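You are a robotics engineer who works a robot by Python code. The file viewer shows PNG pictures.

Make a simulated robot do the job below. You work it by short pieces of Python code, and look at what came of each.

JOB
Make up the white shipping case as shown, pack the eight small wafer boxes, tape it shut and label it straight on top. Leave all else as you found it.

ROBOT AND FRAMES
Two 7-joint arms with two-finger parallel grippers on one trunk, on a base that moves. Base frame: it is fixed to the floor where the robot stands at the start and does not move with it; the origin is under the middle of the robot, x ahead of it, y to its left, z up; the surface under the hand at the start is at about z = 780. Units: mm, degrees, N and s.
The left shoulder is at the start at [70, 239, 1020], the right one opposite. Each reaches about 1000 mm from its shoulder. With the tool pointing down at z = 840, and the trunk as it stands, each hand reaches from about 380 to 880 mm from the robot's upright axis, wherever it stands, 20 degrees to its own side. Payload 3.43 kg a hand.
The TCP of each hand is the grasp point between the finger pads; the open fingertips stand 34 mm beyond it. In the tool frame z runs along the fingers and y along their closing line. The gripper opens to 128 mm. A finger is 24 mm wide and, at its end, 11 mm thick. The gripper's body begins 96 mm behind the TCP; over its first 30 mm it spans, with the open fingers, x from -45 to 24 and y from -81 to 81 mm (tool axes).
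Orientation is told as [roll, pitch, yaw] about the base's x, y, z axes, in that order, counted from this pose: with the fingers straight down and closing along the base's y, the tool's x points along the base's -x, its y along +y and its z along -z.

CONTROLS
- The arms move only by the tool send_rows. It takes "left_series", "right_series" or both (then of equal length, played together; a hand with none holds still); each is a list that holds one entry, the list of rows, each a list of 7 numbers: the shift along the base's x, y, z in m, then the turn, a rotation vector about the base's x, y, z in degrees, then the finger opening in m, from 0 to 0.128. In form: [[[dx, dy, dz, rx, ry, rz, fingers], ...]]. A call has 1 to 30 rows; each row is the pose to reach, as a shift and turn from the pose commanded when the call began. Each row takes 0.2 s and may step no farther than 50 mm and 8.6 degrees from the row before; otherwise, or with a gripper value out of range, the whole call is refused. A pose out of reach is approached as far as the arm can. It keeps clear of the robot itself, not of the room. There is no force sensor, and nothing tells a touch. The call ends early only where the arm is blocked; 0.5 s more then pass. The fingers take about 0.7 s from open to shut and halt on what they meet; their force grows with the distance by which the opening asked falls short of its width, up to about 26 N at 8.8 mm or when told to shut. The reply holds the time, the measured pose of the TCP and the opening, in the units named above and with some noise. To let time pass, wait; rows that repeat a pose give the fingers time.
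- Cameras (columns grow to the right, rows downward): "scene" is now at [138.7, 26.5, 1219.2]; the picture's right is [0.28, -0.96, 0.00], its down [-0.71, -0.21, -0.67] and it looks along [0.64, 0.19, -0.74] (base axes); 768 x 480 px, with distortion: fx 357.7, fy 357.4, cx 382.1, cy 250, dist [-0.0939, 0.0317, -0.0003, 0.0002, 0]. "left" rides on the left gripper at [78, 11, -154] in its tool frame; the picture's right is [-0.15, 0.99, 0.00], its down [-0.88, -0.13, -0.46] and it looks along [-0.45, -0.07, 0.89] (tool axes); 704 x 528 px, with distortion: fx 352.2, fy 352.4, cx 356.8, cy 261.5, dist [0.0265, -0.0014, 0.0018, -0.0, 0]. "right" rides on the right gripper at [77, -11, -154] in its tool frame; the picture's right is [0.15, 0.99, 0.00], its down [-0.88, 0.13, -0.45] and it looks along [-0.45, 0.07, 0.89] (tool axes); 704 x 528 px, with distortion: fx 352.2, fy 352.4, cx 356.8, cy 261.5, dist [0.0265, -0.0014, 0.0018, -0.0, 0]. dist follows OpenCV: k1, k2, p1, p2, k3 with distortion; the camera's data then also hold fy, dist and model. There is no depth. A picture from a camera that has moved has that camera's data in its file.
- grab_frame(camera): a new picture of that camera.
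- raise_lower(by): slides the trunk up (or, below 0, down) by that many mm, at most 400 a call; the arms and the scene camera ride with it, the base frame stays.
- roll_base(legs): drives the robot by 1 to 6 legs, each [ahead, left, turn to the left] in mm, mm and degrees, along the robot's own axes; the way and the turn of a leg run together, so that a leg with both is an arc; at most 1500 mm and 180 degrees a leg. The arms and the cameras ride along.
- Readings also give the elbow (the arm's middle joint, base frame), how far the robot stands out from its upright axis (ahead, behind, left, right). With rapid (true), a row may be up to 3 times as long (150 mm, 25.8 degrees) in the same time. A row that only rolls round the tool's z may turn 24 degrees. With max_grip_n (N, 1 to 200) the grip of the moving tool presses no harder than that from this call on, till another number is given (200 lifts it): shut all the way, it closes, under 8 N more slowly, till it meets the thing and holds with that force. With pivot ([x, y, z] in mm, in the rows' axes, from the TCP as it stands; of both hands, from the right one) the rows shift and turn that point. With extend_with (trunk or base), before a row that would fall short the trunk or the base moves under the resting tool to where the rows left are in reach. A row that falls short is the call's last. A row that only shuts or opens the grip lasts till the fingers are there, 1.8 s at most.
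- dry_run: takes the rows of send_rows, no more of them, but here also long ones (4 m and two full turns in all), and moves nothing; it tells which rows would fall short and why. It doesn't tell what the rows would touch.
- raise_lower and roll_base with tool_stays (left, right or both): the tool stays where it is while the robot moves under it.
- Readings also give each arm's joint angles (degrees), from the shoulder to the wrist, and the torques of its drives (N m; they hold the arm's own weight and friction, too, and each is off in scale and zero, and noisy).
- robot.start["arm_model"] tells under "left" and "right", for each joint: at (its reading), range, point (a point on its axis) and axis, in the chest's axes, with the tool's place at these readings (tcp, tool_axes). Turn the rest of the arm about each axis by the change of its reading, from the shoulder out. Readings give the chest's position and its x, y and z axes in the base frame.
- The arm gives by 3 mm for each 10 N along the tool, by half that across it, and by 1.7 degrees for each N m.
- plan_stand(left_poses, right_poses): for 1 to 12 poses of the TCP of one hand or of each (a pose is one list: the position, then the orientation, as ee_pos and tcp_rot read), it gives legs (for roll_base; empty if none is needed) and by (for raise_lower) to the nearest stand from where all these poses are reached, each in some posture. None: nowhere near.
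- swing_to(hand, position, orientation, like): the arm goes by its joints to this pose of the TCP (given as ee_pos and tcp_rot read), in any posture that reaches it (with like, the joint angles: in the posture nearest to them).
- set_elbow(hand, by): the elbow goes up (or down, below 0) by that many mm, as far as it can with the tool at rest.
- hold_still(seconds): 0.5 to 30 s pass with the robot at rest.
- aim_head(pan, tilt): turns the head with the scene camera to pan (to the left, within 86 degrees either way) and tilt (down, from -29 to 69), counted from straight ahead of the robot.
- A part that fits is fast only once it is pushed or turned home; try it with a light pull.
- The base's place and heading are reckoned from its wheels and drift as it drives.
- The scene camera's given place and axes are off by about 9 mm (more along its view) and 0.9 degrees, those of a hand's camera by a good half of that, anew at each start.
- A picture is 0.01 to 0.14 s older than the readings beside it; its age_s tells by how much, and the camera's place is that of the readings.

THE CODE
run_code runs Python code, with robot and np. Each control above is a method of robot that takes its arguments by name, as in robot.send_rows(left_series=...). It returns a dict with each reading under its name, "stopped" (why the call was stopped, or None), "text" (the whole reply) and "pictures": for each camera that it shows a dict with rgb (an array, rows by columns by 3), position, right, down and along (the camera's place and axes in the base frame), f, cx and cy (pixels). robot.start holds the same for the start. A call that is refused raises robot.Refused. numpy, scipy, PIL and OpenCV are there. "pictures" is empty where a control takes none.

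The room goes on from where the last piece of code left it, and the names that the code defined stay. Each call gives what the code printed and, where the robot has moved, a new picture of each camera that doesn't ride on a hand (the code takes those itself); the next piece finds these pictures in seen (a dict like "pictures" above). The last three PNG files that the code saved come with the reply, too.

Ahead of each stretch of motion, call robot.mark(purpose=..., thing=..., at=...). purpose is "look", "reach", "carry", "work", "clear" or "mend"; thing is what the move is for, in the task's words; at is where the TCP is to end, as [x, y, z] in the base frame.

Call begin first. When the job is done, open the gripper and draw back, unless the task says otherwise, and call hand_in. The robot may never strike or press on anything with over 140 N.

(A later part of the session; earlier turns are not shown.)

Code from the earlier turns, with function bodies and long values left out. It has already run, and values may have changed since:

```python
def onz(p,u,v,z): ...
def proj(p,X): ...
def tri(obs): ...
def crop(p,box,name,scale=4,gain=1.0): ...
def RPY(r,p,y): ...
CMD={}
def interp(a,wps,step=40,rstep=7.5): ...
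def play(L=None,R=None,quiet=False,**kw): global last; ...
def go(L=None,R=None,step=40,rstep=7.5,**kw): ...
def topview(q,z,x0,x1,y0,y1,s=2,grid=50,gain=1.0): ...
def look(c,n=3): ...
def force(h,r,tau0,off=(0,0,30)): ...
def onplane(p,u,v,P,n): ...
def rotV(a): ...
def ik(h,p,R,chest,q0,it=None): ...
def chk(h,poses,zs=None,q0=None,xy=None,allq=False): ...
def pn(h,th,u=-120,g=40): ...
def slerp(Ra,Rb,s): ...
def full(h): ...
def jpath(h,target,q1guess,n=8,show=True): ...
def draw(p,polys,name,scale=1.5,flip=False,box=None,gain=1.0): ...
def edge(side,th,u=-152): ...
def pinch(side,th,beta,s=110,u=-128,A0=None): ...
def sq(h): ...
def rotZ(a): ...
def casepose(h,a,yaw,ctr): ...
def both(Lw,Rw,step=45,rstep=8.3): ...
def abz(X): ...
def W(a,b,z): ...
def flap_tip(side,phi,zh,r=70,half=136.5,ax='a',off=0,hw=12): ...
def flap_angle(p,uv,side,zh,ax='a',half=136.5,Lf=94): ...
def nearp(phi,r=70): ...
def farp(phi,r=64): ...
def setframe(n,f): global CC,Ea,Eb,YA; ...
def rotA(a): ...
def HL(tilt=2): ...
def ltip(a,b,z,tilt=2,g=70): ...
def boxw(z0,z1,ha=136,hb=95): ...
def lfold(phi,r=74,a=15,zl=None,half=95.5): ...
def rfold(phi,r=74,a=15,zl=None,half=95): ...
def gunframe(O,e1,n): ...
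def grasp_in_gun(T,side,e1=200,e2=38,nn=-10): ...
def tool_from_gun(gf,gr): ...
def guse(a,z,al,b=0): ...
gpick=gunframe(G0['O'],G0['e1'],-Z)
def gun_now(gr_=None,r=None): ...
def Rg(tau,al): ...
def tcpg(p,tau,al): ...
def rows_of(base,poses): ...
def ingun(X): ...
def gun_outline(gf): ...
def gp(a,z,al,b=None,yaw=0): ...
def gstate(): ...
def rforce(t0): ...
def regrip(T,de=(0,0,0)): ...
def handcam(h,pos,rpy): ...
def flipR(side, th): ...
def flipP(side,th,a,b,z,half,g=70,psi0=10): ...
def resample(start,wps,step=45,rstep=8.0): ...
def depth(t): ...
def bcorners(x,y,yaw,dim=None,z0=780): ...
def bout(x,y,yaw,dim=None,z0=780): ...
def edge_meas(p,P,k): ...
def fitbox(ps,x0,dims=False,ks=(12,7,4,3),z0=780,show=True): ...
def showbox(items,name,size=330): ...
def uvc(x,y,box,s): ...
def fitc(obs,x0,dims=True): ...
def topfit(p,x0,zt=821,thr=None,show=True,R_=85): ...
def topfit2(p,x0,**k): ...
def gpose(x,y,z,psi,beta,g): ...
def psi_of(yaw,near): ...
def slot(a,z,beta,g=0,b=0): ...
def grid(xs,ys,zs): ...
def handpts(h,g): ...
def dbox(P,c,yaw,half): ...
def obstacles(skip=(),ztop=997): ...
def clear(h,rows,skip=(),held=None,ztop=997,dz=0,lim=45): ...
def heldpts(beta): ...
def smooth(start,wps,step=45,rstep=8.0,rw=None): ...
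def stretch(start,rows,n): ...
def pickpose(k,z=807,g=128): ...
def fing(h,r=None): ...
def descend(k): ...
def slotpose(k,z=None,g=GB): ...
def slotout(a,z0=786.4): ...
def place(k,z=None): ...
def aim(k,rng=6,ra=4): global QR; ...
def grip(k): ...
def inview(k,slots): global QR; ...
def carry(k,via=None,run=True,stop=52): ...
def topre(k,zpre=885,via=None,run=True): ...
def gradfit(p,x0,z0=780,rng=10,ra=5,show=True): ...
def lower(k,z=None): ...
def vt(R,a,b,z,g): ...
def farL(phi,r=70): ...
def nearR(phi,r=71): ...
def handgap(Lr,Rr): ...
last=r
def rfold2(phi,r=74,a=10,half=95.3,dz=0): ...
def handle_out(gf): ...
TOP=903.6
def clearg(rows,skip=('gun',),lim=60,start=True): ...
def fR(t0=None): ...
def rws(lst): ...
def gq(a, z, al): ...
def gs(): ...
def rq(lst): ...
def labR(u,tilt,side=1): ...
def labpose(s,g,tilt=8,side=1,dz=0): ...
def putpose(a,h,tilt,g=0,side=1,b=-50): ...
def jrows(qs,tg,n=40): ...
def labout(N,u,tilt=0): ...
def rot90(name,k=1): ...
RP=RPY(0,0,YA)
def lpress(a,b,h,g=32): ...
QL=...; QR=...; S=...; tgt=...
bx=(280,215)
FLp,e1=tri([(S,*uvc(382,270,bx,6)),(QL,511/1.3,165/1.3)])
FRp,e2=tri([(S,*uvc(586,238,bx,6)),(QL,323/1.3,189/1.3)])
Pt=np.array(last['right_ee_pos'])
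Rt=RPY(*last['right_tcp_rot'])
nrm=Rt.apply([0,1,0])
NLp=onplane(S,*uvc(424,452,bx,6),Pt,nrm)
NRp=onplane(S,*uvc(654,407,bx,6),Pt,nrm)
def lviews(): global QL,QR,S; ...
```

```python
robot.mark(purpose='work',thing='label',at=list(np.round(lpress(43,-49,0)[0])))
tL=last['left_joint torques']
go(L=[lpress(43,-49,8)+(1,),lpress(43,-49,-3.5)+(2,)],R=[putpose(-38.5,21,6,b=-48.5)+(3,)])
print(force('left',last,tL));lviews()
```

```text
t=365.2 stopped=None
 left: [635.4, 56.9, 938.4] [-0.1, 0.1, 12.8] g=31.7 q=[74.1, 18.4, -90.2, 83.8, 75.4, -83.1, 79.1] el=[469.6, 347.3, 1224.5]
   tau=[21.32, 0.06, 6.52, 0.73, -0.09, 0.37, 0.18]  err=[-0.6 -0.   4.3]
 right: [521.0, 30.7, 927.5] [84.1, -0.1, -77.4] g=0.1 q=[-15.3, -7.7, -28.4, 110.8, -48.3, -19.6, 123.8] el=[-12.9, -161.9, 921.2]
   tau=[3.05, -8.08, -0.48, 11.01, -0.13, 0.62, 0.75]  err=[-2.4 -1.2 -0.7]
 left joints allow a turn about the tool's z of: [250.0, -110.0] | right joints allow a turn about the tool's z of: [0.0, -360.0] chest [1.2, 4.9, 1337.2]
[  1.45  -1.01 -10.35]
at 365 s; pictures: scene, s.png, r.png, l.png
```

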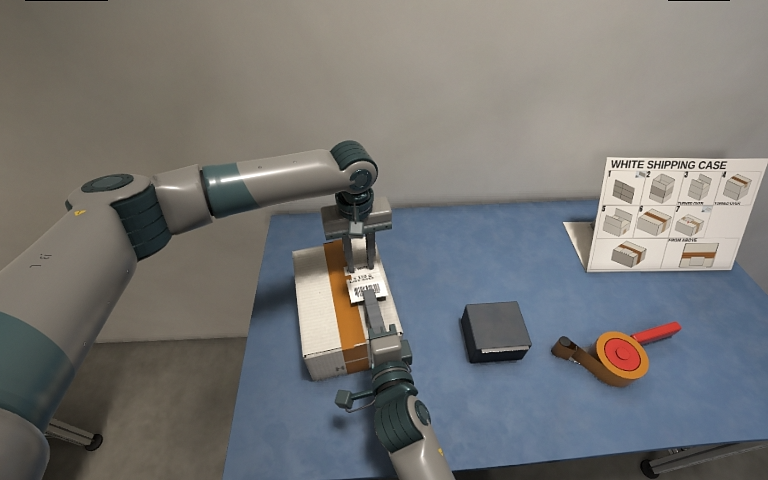

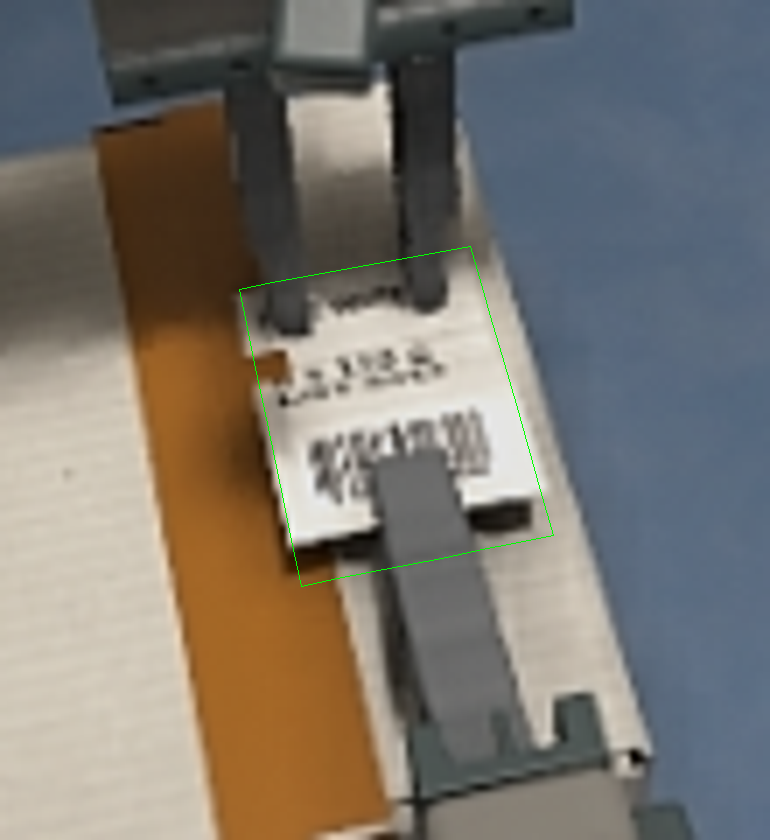

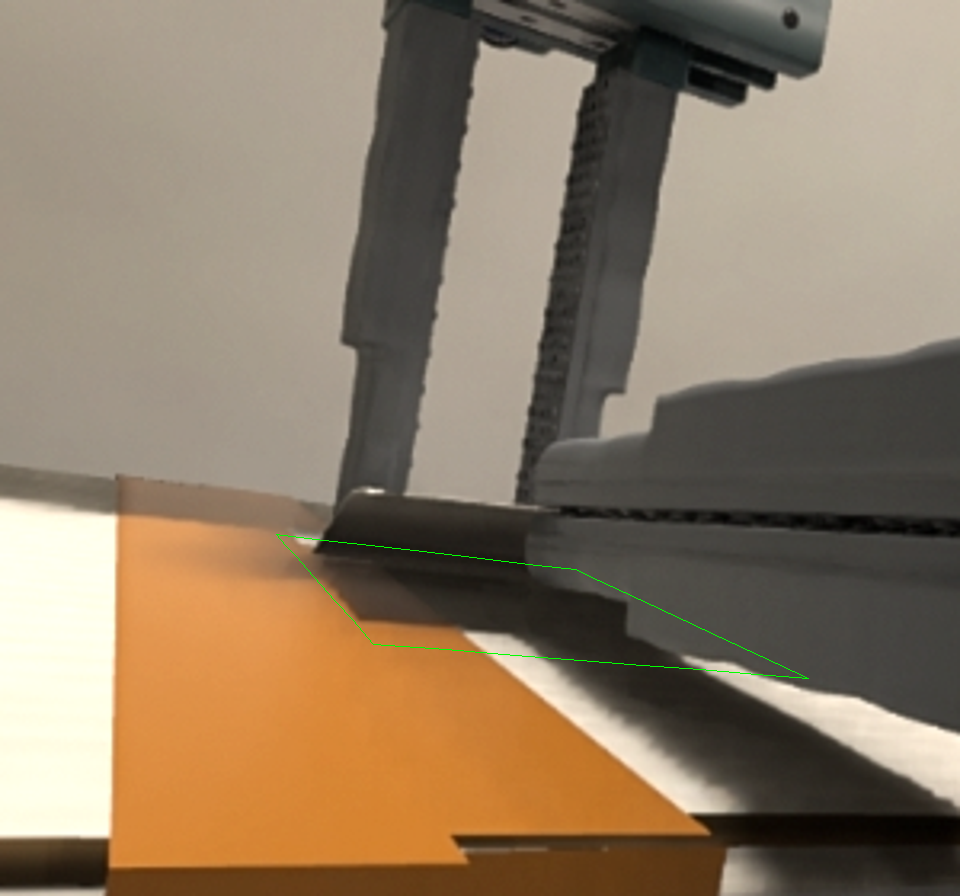

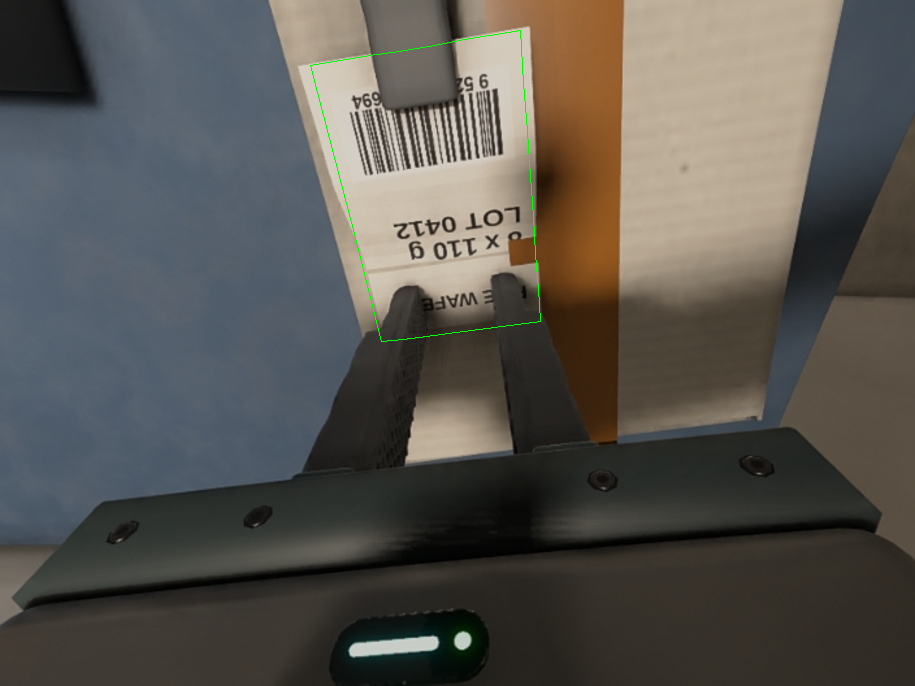

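```python
w=[putpose(-39,26,6,g=11,b=-48.5)+(1,),putpose(-54,27,6,g=11,b=-48.5)+(1,),putpose(-85,31,6,g=13,b=-50)+(1,),putpose(-118,42,6,g=18,b=-75)+(1,),putpose(-140,52,6,g=26,b=-115)+(1,),putpose(-150,58,6,g=36,b=-158)+(1,)]
tx=robot.dry_run(right_series=[rows_of(CMD['right'],interp(CMD['right'],w,49,8))])['text'];print(tx);clear('right',interp(CMD['right'],w,49,8),ztop=904)
if 'every' in tx:
    robot.mark(purpose='clear',thing='label',at=list(np.round(w[-1][0])))
    go(R=w,step=49);lviews()
```

```text
every row is in reach
right 6 rows {'caseR': (23, [(452), (-12), (949)]), 'caseN': (12, [(508), (28), (934)])}
t=367.0 stopped=None
 left: [635.5, 56.7, 938.3] [-0.1, 0.1, 12.8] g=31.0 q=[74.1, 18.4, -90.1, 83.5, 75.5, -83.1, 78.8] el=[470.9, 346.7, 1222.7]
   tau=[22.05, 0.26, 5.96, 0.41, -0.37, 0.14, 0.29]  err=[-0.5 -0.2  4.2]
 right: [438.3, -103.0, 963.0] [84.0, -0.2, -77.2] g=36.4 q=[-25.9, 12.1, -25.6, 131.1, -41.0, -24.0, 128.8] el=[-88.9, -311.6, 944.7]
   tau=[-1.75, 1.29, 2.72, 10.98, -0.2, 0.45, 0.81]  err=[-0.6 -3.4 -2.2]
 right joints allow a turn about the tool's z of: [110.0, -360.0] chest [0.9, 3.4, 1338.1]
at 367 s; pictures: scene, s.png, r.png, l.png
```

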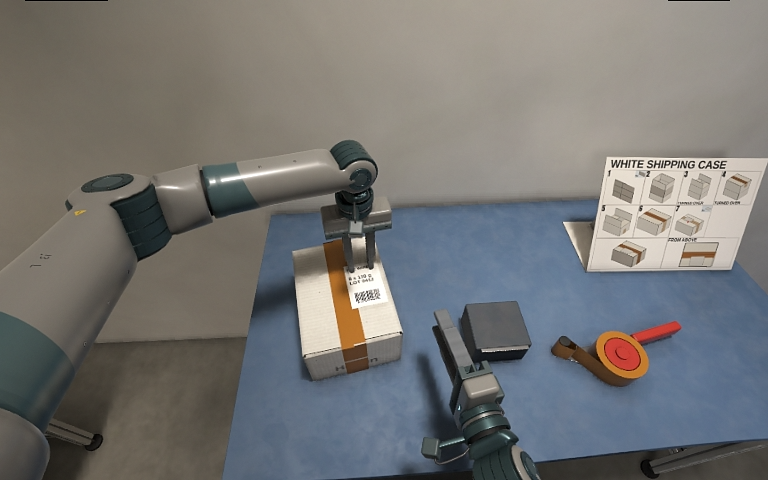

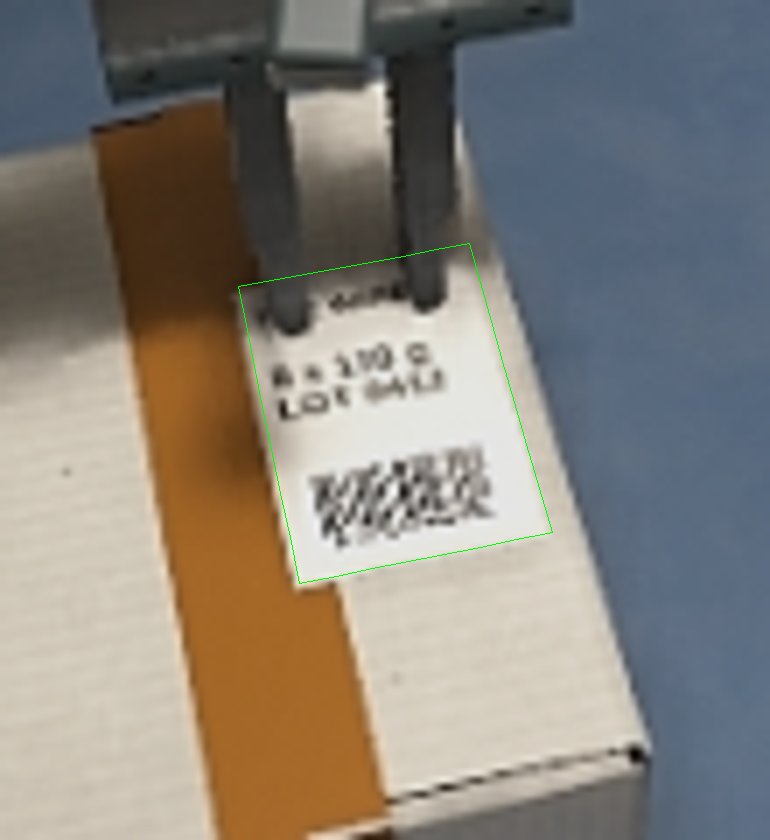

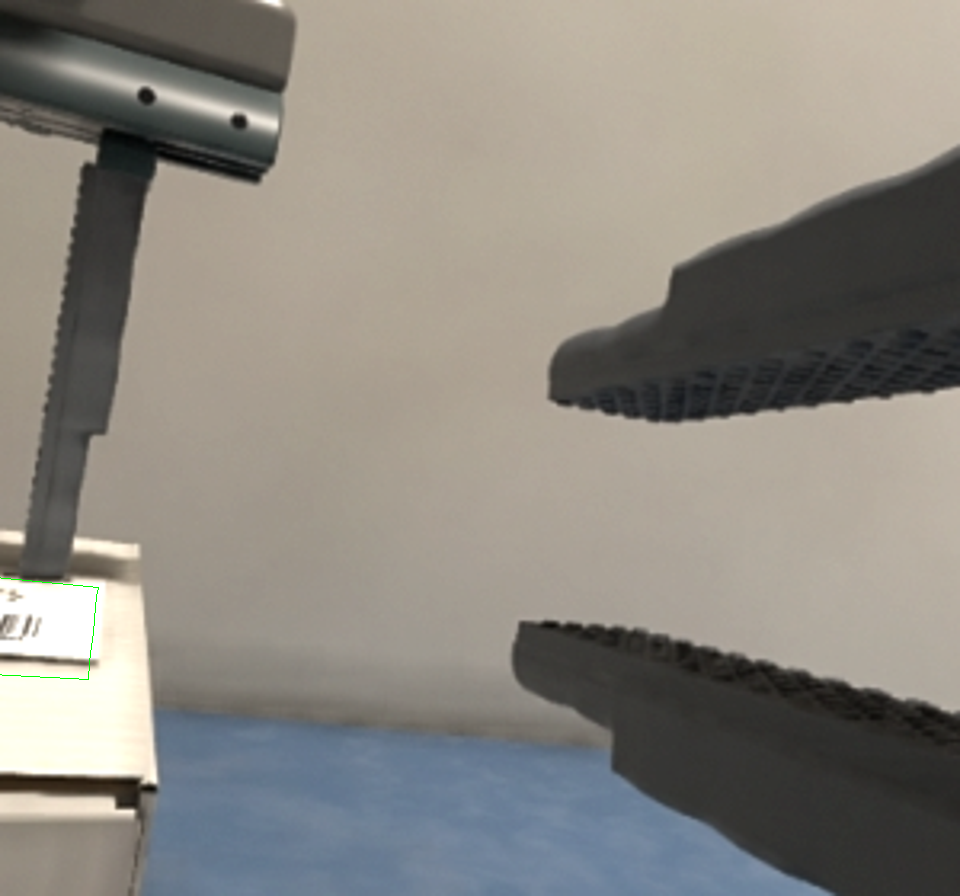

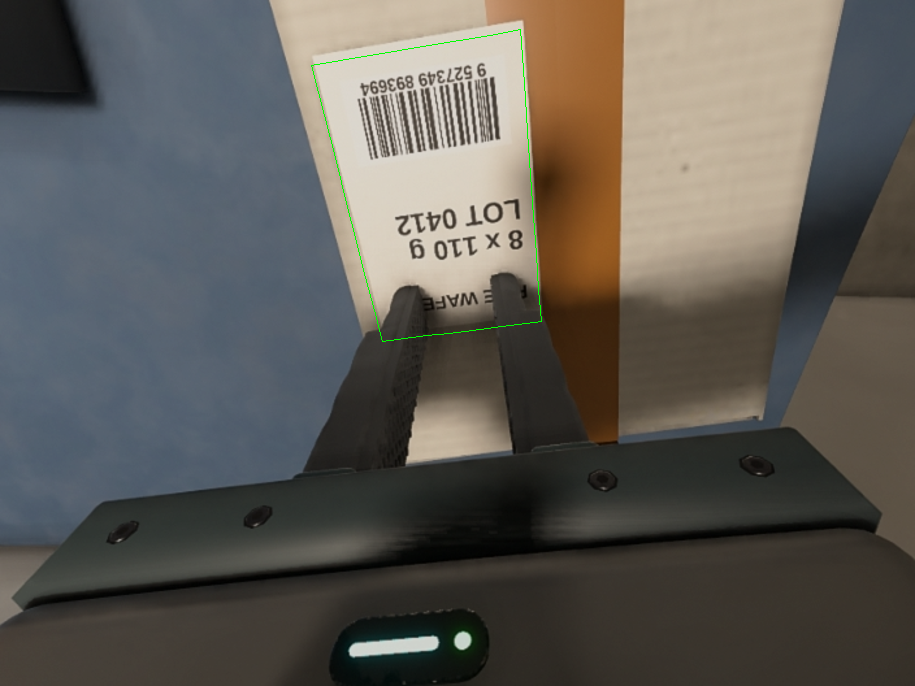

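```python
robot.mark(purpose='work',thing='label',at=list(np.round(lpress(-47,-49,0)[0])))
prev=43
for a in (21.5,-1.5,-24,-46.5):
    go(L=[lpress(prev-4,-49,6)+(1,),lpress(a,-49,6)+(1,),lpress(a,-49,-3.5)+(1,)],quiet=True);prev=a
    print(a,np.round(abz(last['left_ee_pos'])-[0,0,TOP+34],1),np.round(force('left',last,tL),1),last['t'])
lviews()
```

```text
21.5 [ 20.7 -50.    1.4] [ -0.   -1.1 -11.6] 368.2
-1.5 [ -1.2 -49.8   2.1] [ -0.   -0.6 -11.9] 369.2
-24 [-22.2 -49.3   2.1] [  0.8  -1.7 -12.2] 370.1
-46.5 [-46.  -49.9   0.4] [ -1.   -1.6 -14. ] 371.1
at 371 s; pictures: scene, s.png, r.png, l.png
```

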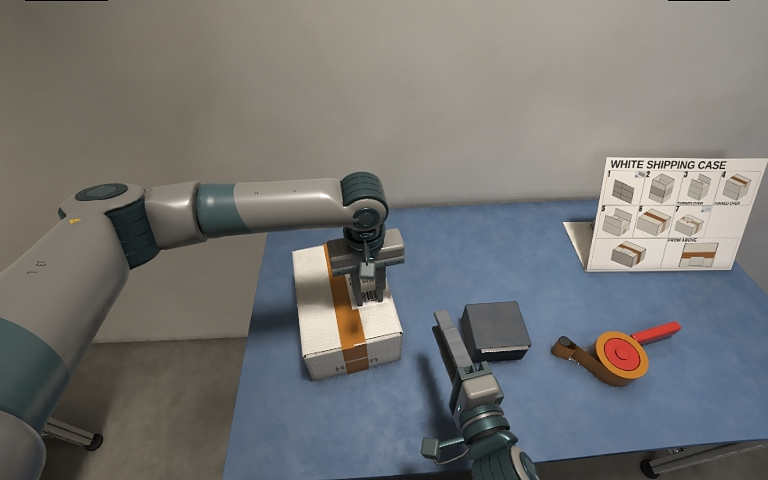

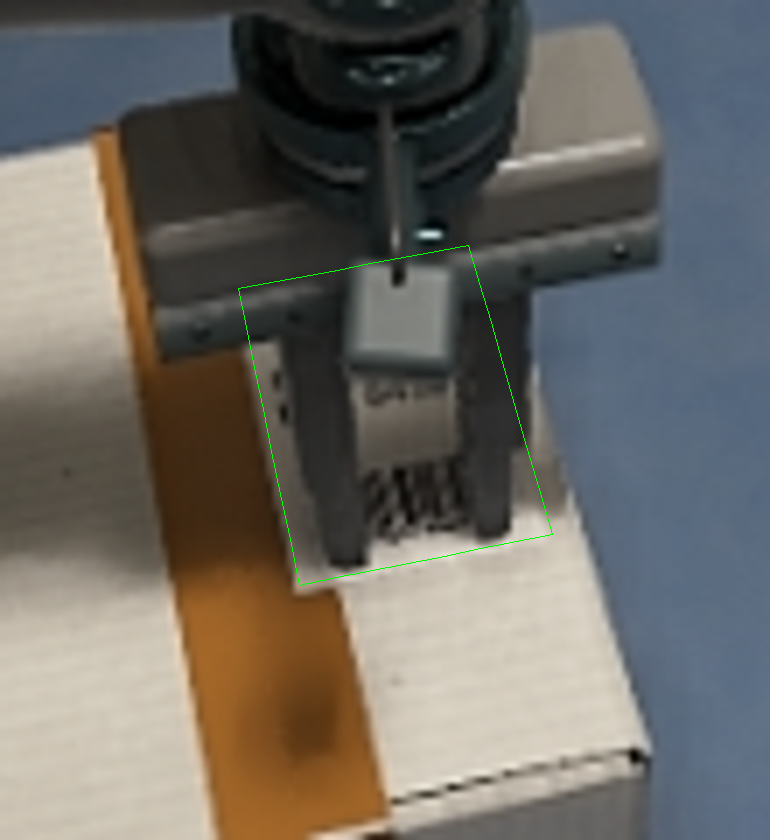

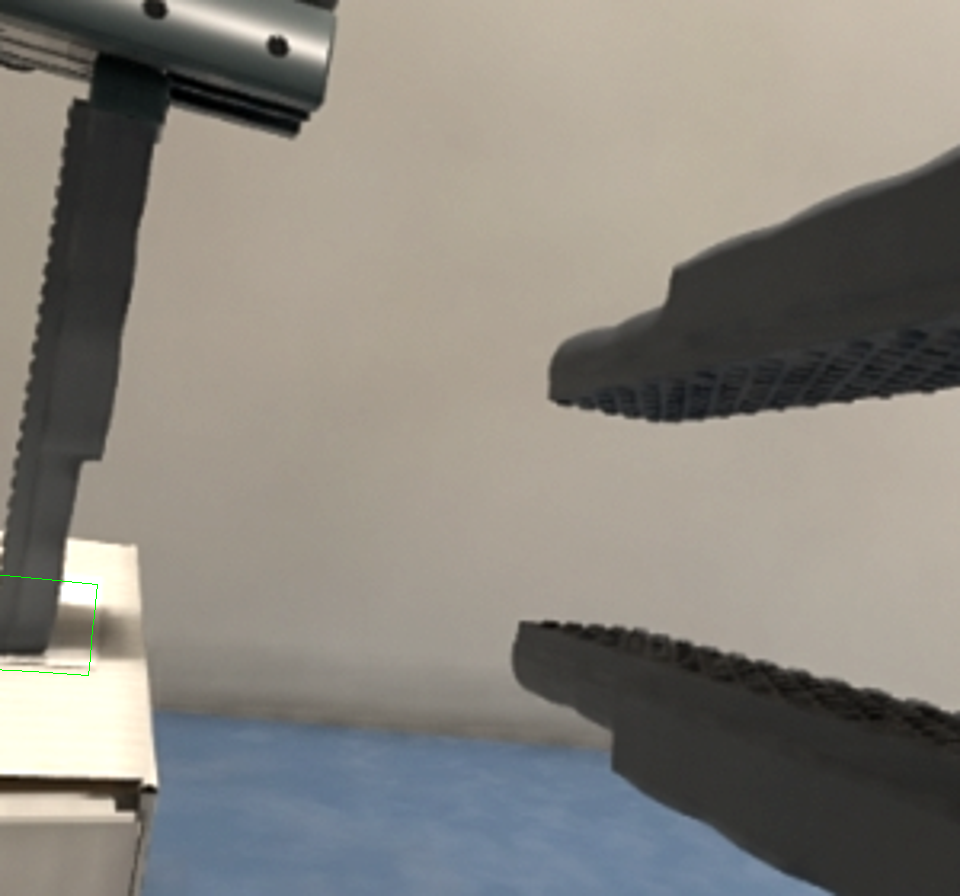

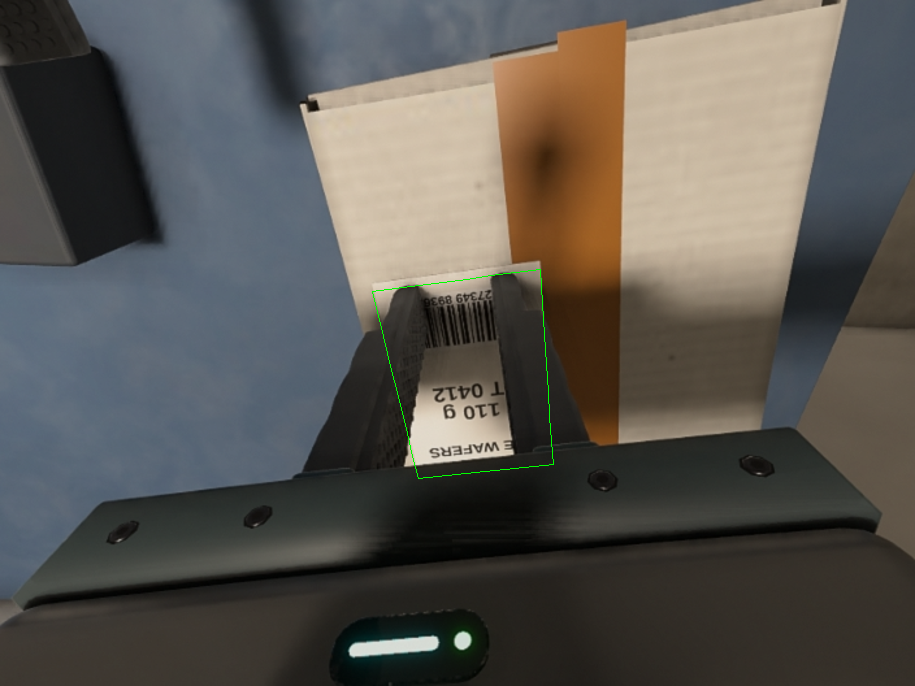

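```python
robot.mark(purpose='clear',thing='label',at=list(np.round(W(-20,200,1075))))
go(L=[lpress(-46,-48,25,g=40)+(1,),lpress(-36,-35,65,g=70)+(1,),lpress(-25,-10,100,g=100)+(1,)],step=49)
S=look('scene',4);QL=look('left',3);QR=look('right',3)
topview(QL,TOP+1,420,760,-40,240,s=3,grid=1000).save('t.png');crop(QR,(330,300,430,440),'r.png',8,1.0);rot90('r.png',1);draw(S,[],'s.png',6,box=(280,220,420,390),gain=.9)
```

```text
t=372.9 stopped=None
 left: [560.6, 81.6, 1037.3] [-0.1, 0.2, 12.9] g=99.7 q=[80.5, 26.4, -87.2, 105.6, 81.3, -90.7, 91.8] el=[462.4, 404.8, 1273.7]
   tau=[25.29, 0.81, 10.0, 1.31, 0.09, -0.04, 0.2]  err=[-0.4  1.7 -0.3]
 right: [438.8, -101.6, 962.7] [84.0, -0.3, -77.3] g=36.4 q=[-26.1, 11.8, -25.5, 130.9, -41.4, -23.6, 128.8] el=[-90.9, -308.8, 950.7]
   tau=[-1.04, 0.51, 2.4, 11.22, -0.19, 0.44, 0.72]  err=[-0.1 -2.  -2.5]
 left joints allow a turn about the tool's z of: [260.0, -80.0] chest [3.2, 3.6, 1339.0]
at 373 s; pictures: scene, t.png, r.png, s.png
```

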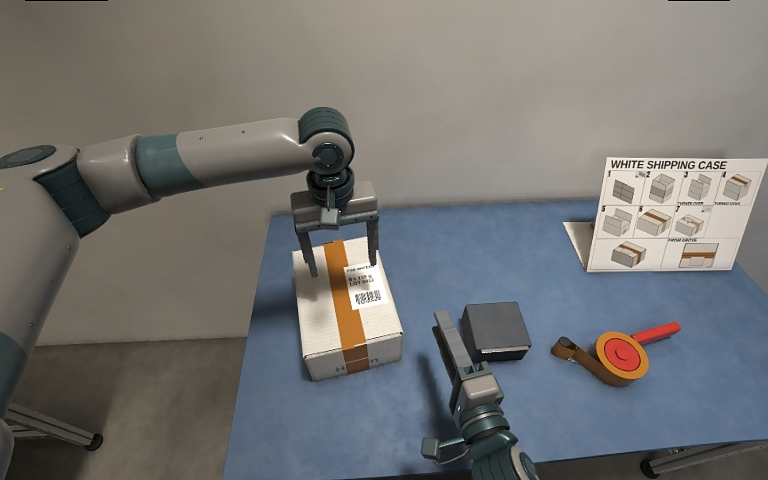

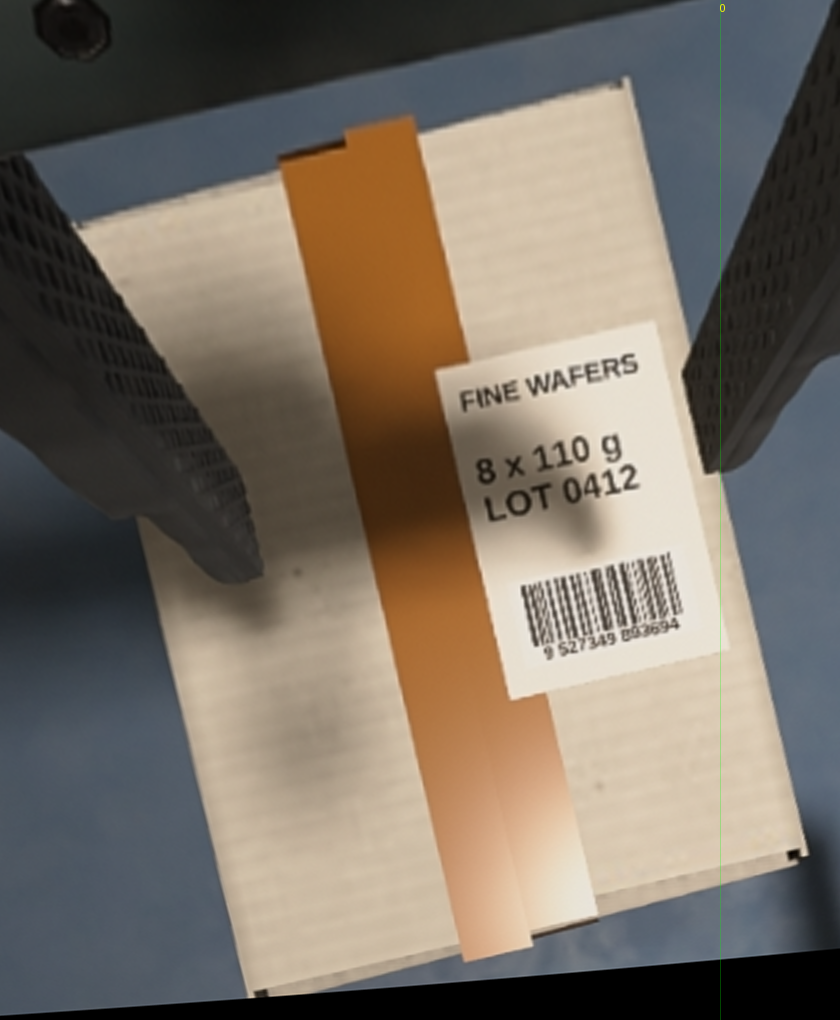

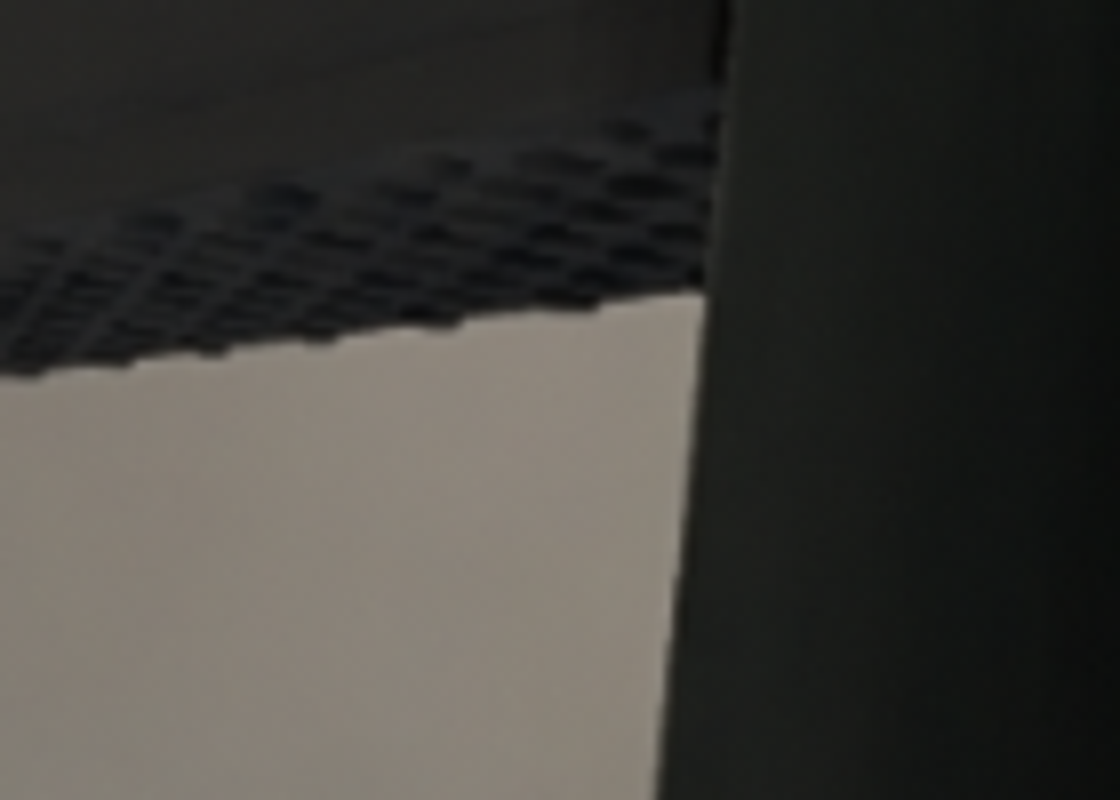

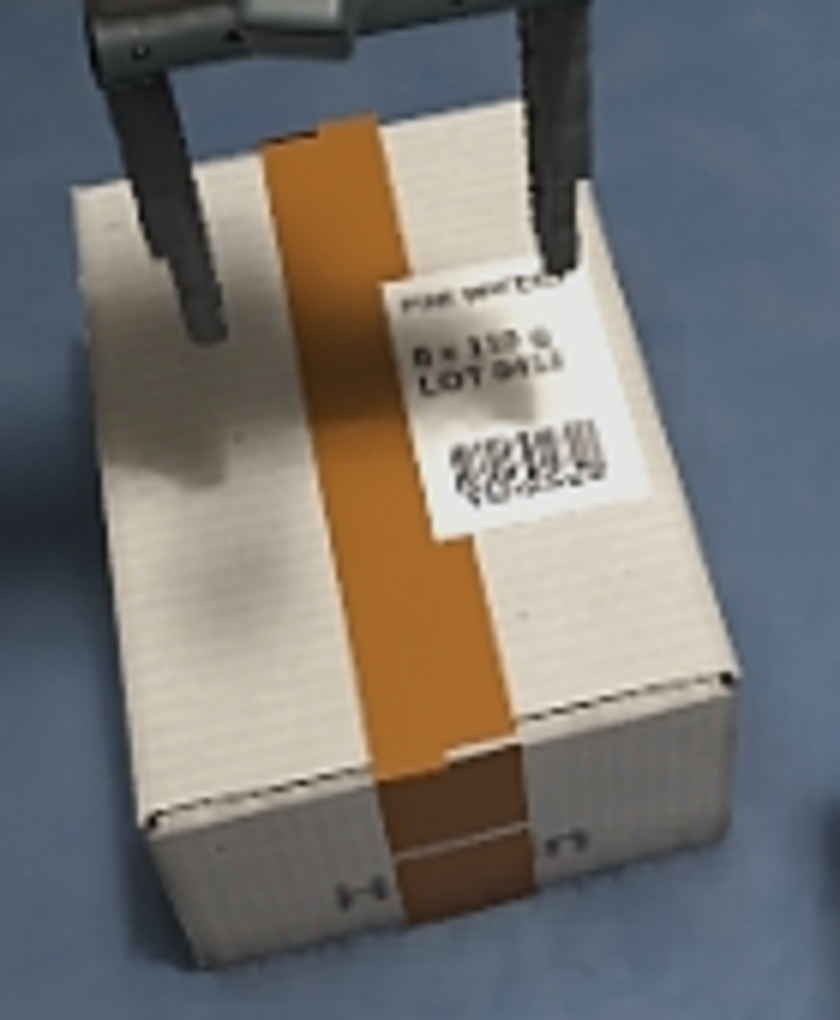

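```python
uv=proj(QR,np.array([W(0,-50,TOP)]))[0];print(uv)
crop(QR,(int(uv[0])-55,max(0,int(uv[1])-50),int(uv[0])+65,int(uv[1])+70),'r.png',8,.9);rot90('r.png',1)
S=look('scene',8);crop(S,(590,195,760,278),'s.png',7,1.0)
```

```text
[319.43  24.58]
at 373 s; pictures: r.png, s.png
```

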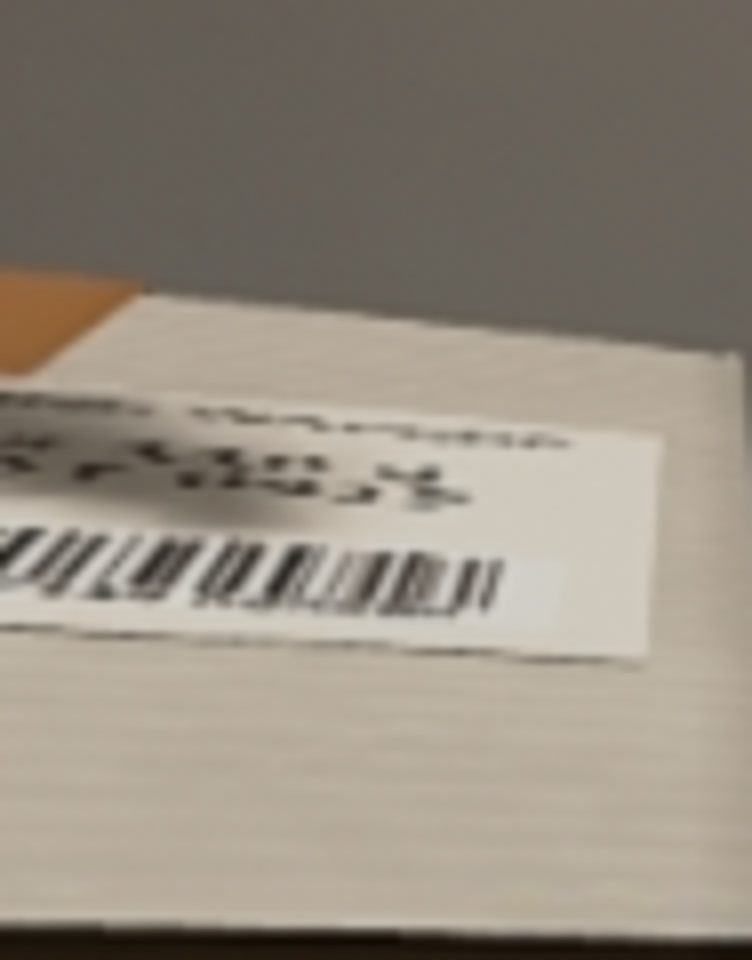

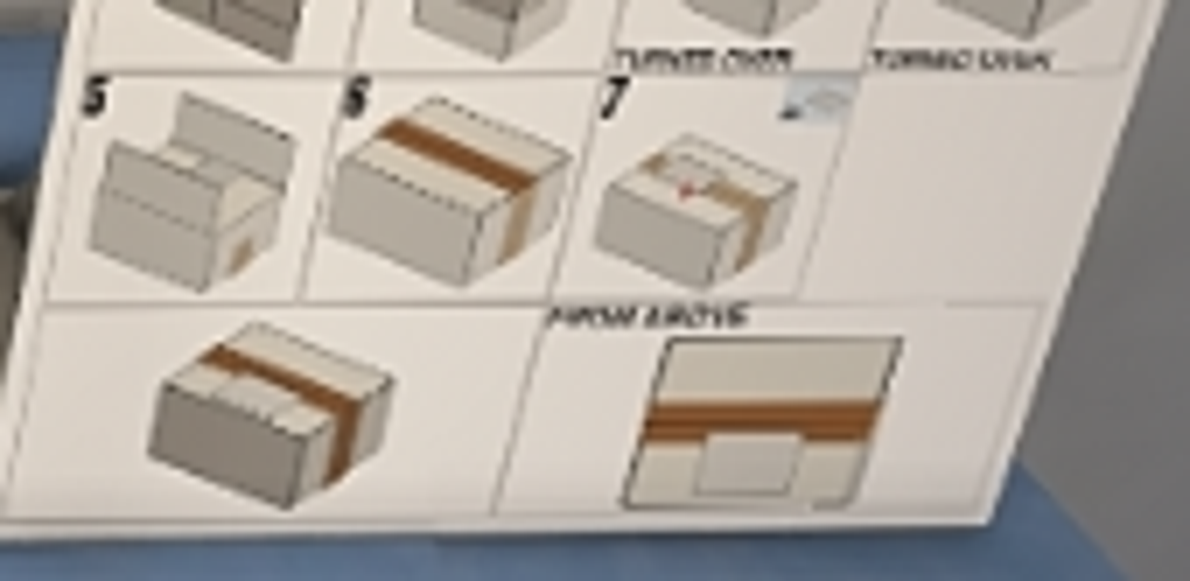

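```python
Lw=smooth(CMD['left'],[(W(-20,210,1075),RP,128)],45,8)
pr=CMD['right'];Rw=smooth(pr,[(pr[0]+[-22,-150,12],pr[1],128)],45,8);n=max(len(Lw),len(Rw));Lw=stretch(CMD['left'],Lw,n);Rw=stretch(pr,Rw,n)
clear('right',Rw,ztop=904,lim=70)
tx=robot.dry_run(left_series=[rows_of(CMD['left'],Lw)],right_series=[rows_of(pr,Rw)])['text'];print(tx)
if 'every' in tx:
    robot.mark(purpose='clear',thing='white shipping case',at=list(np.round(Lw[-1][0])))
    play(Lw,Rw)
S=look('scene',4)
print('hub',np.round(onz(S,622,353,833)),'(was 454,-501)  handle end',np.round(onz(S,679,326,822)),'(was 524,-677)')
draw(S,gun_outline(gpick),'s.png',2.4,box=(270,200,720,410))
```

```text
right 5 rows {'caseR': (58, [(439), (-100), (965)]), 'caseN': (58, [(439), (-100), (965)]), 'disp': (43, [(417), (-250), (977)])}
every row is in reach
t=375.0 stopped=None
 left: [517.0, 297.1, 1076.2] [0.3, 0.1, 12.9] g=127.9 q=[82.5, 56.0, -84.1, 119.2, 86.2, -92.0, 75.8] el=[332.7, 578.7, 1305.7]
   tau=[19.66, 1.22, 9.35, 0.41, 0.05, -0.03, 0.26]  err=[-0.2  1.6  1.2]
 right: [415.8, -251.2, 976.8] [83.8, -0.1, -77.7] g=127.6 q=[-35.9, 27.4, -6.9, 135.6, -30.2, -15.6, 137.7] el=[-127.6, -430.9, 1008.5]
   tau=[-3.44, 6.43, 4.93, 10.2, -0.11, 0.2, 0.67]  err=[-1.1 -1.6 -0.4]
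 left joints allow a turn about the tool's z of: [240.0, -90.0] | right joints allow a turn about the tool's z of: [140.0, -360.0] chest [0.7, 4.0, 1335.8]
hub [ 450. -498.  833.] (was 454,-501)  handle end [ 515. -671.  822.] (was 524,-677)
at 375 s; pictures: scene, s.png
```

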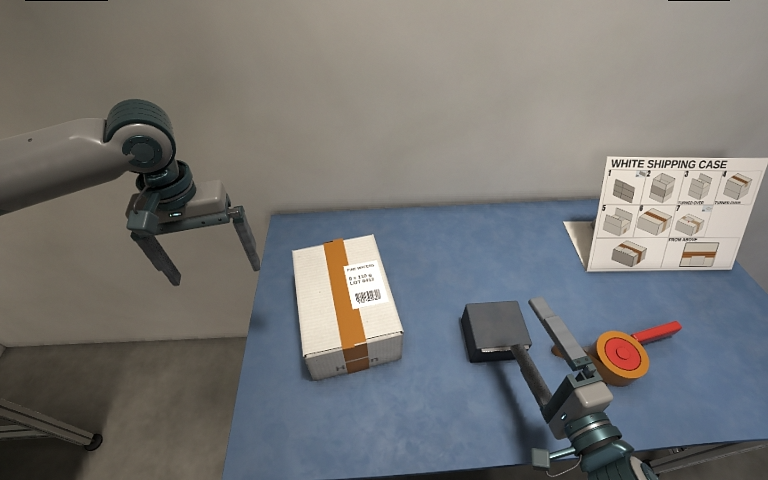

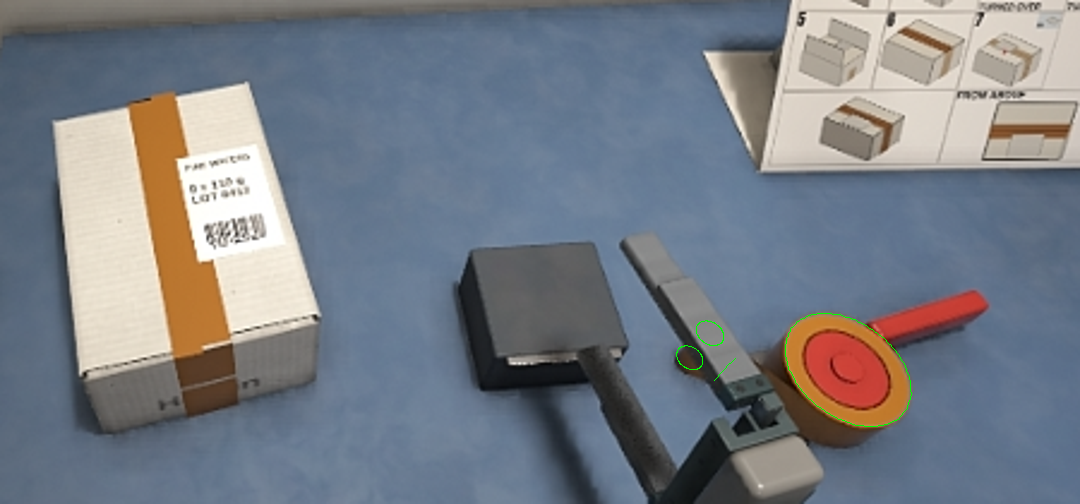

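Request:
hand_in()

```text
Handed in.
```

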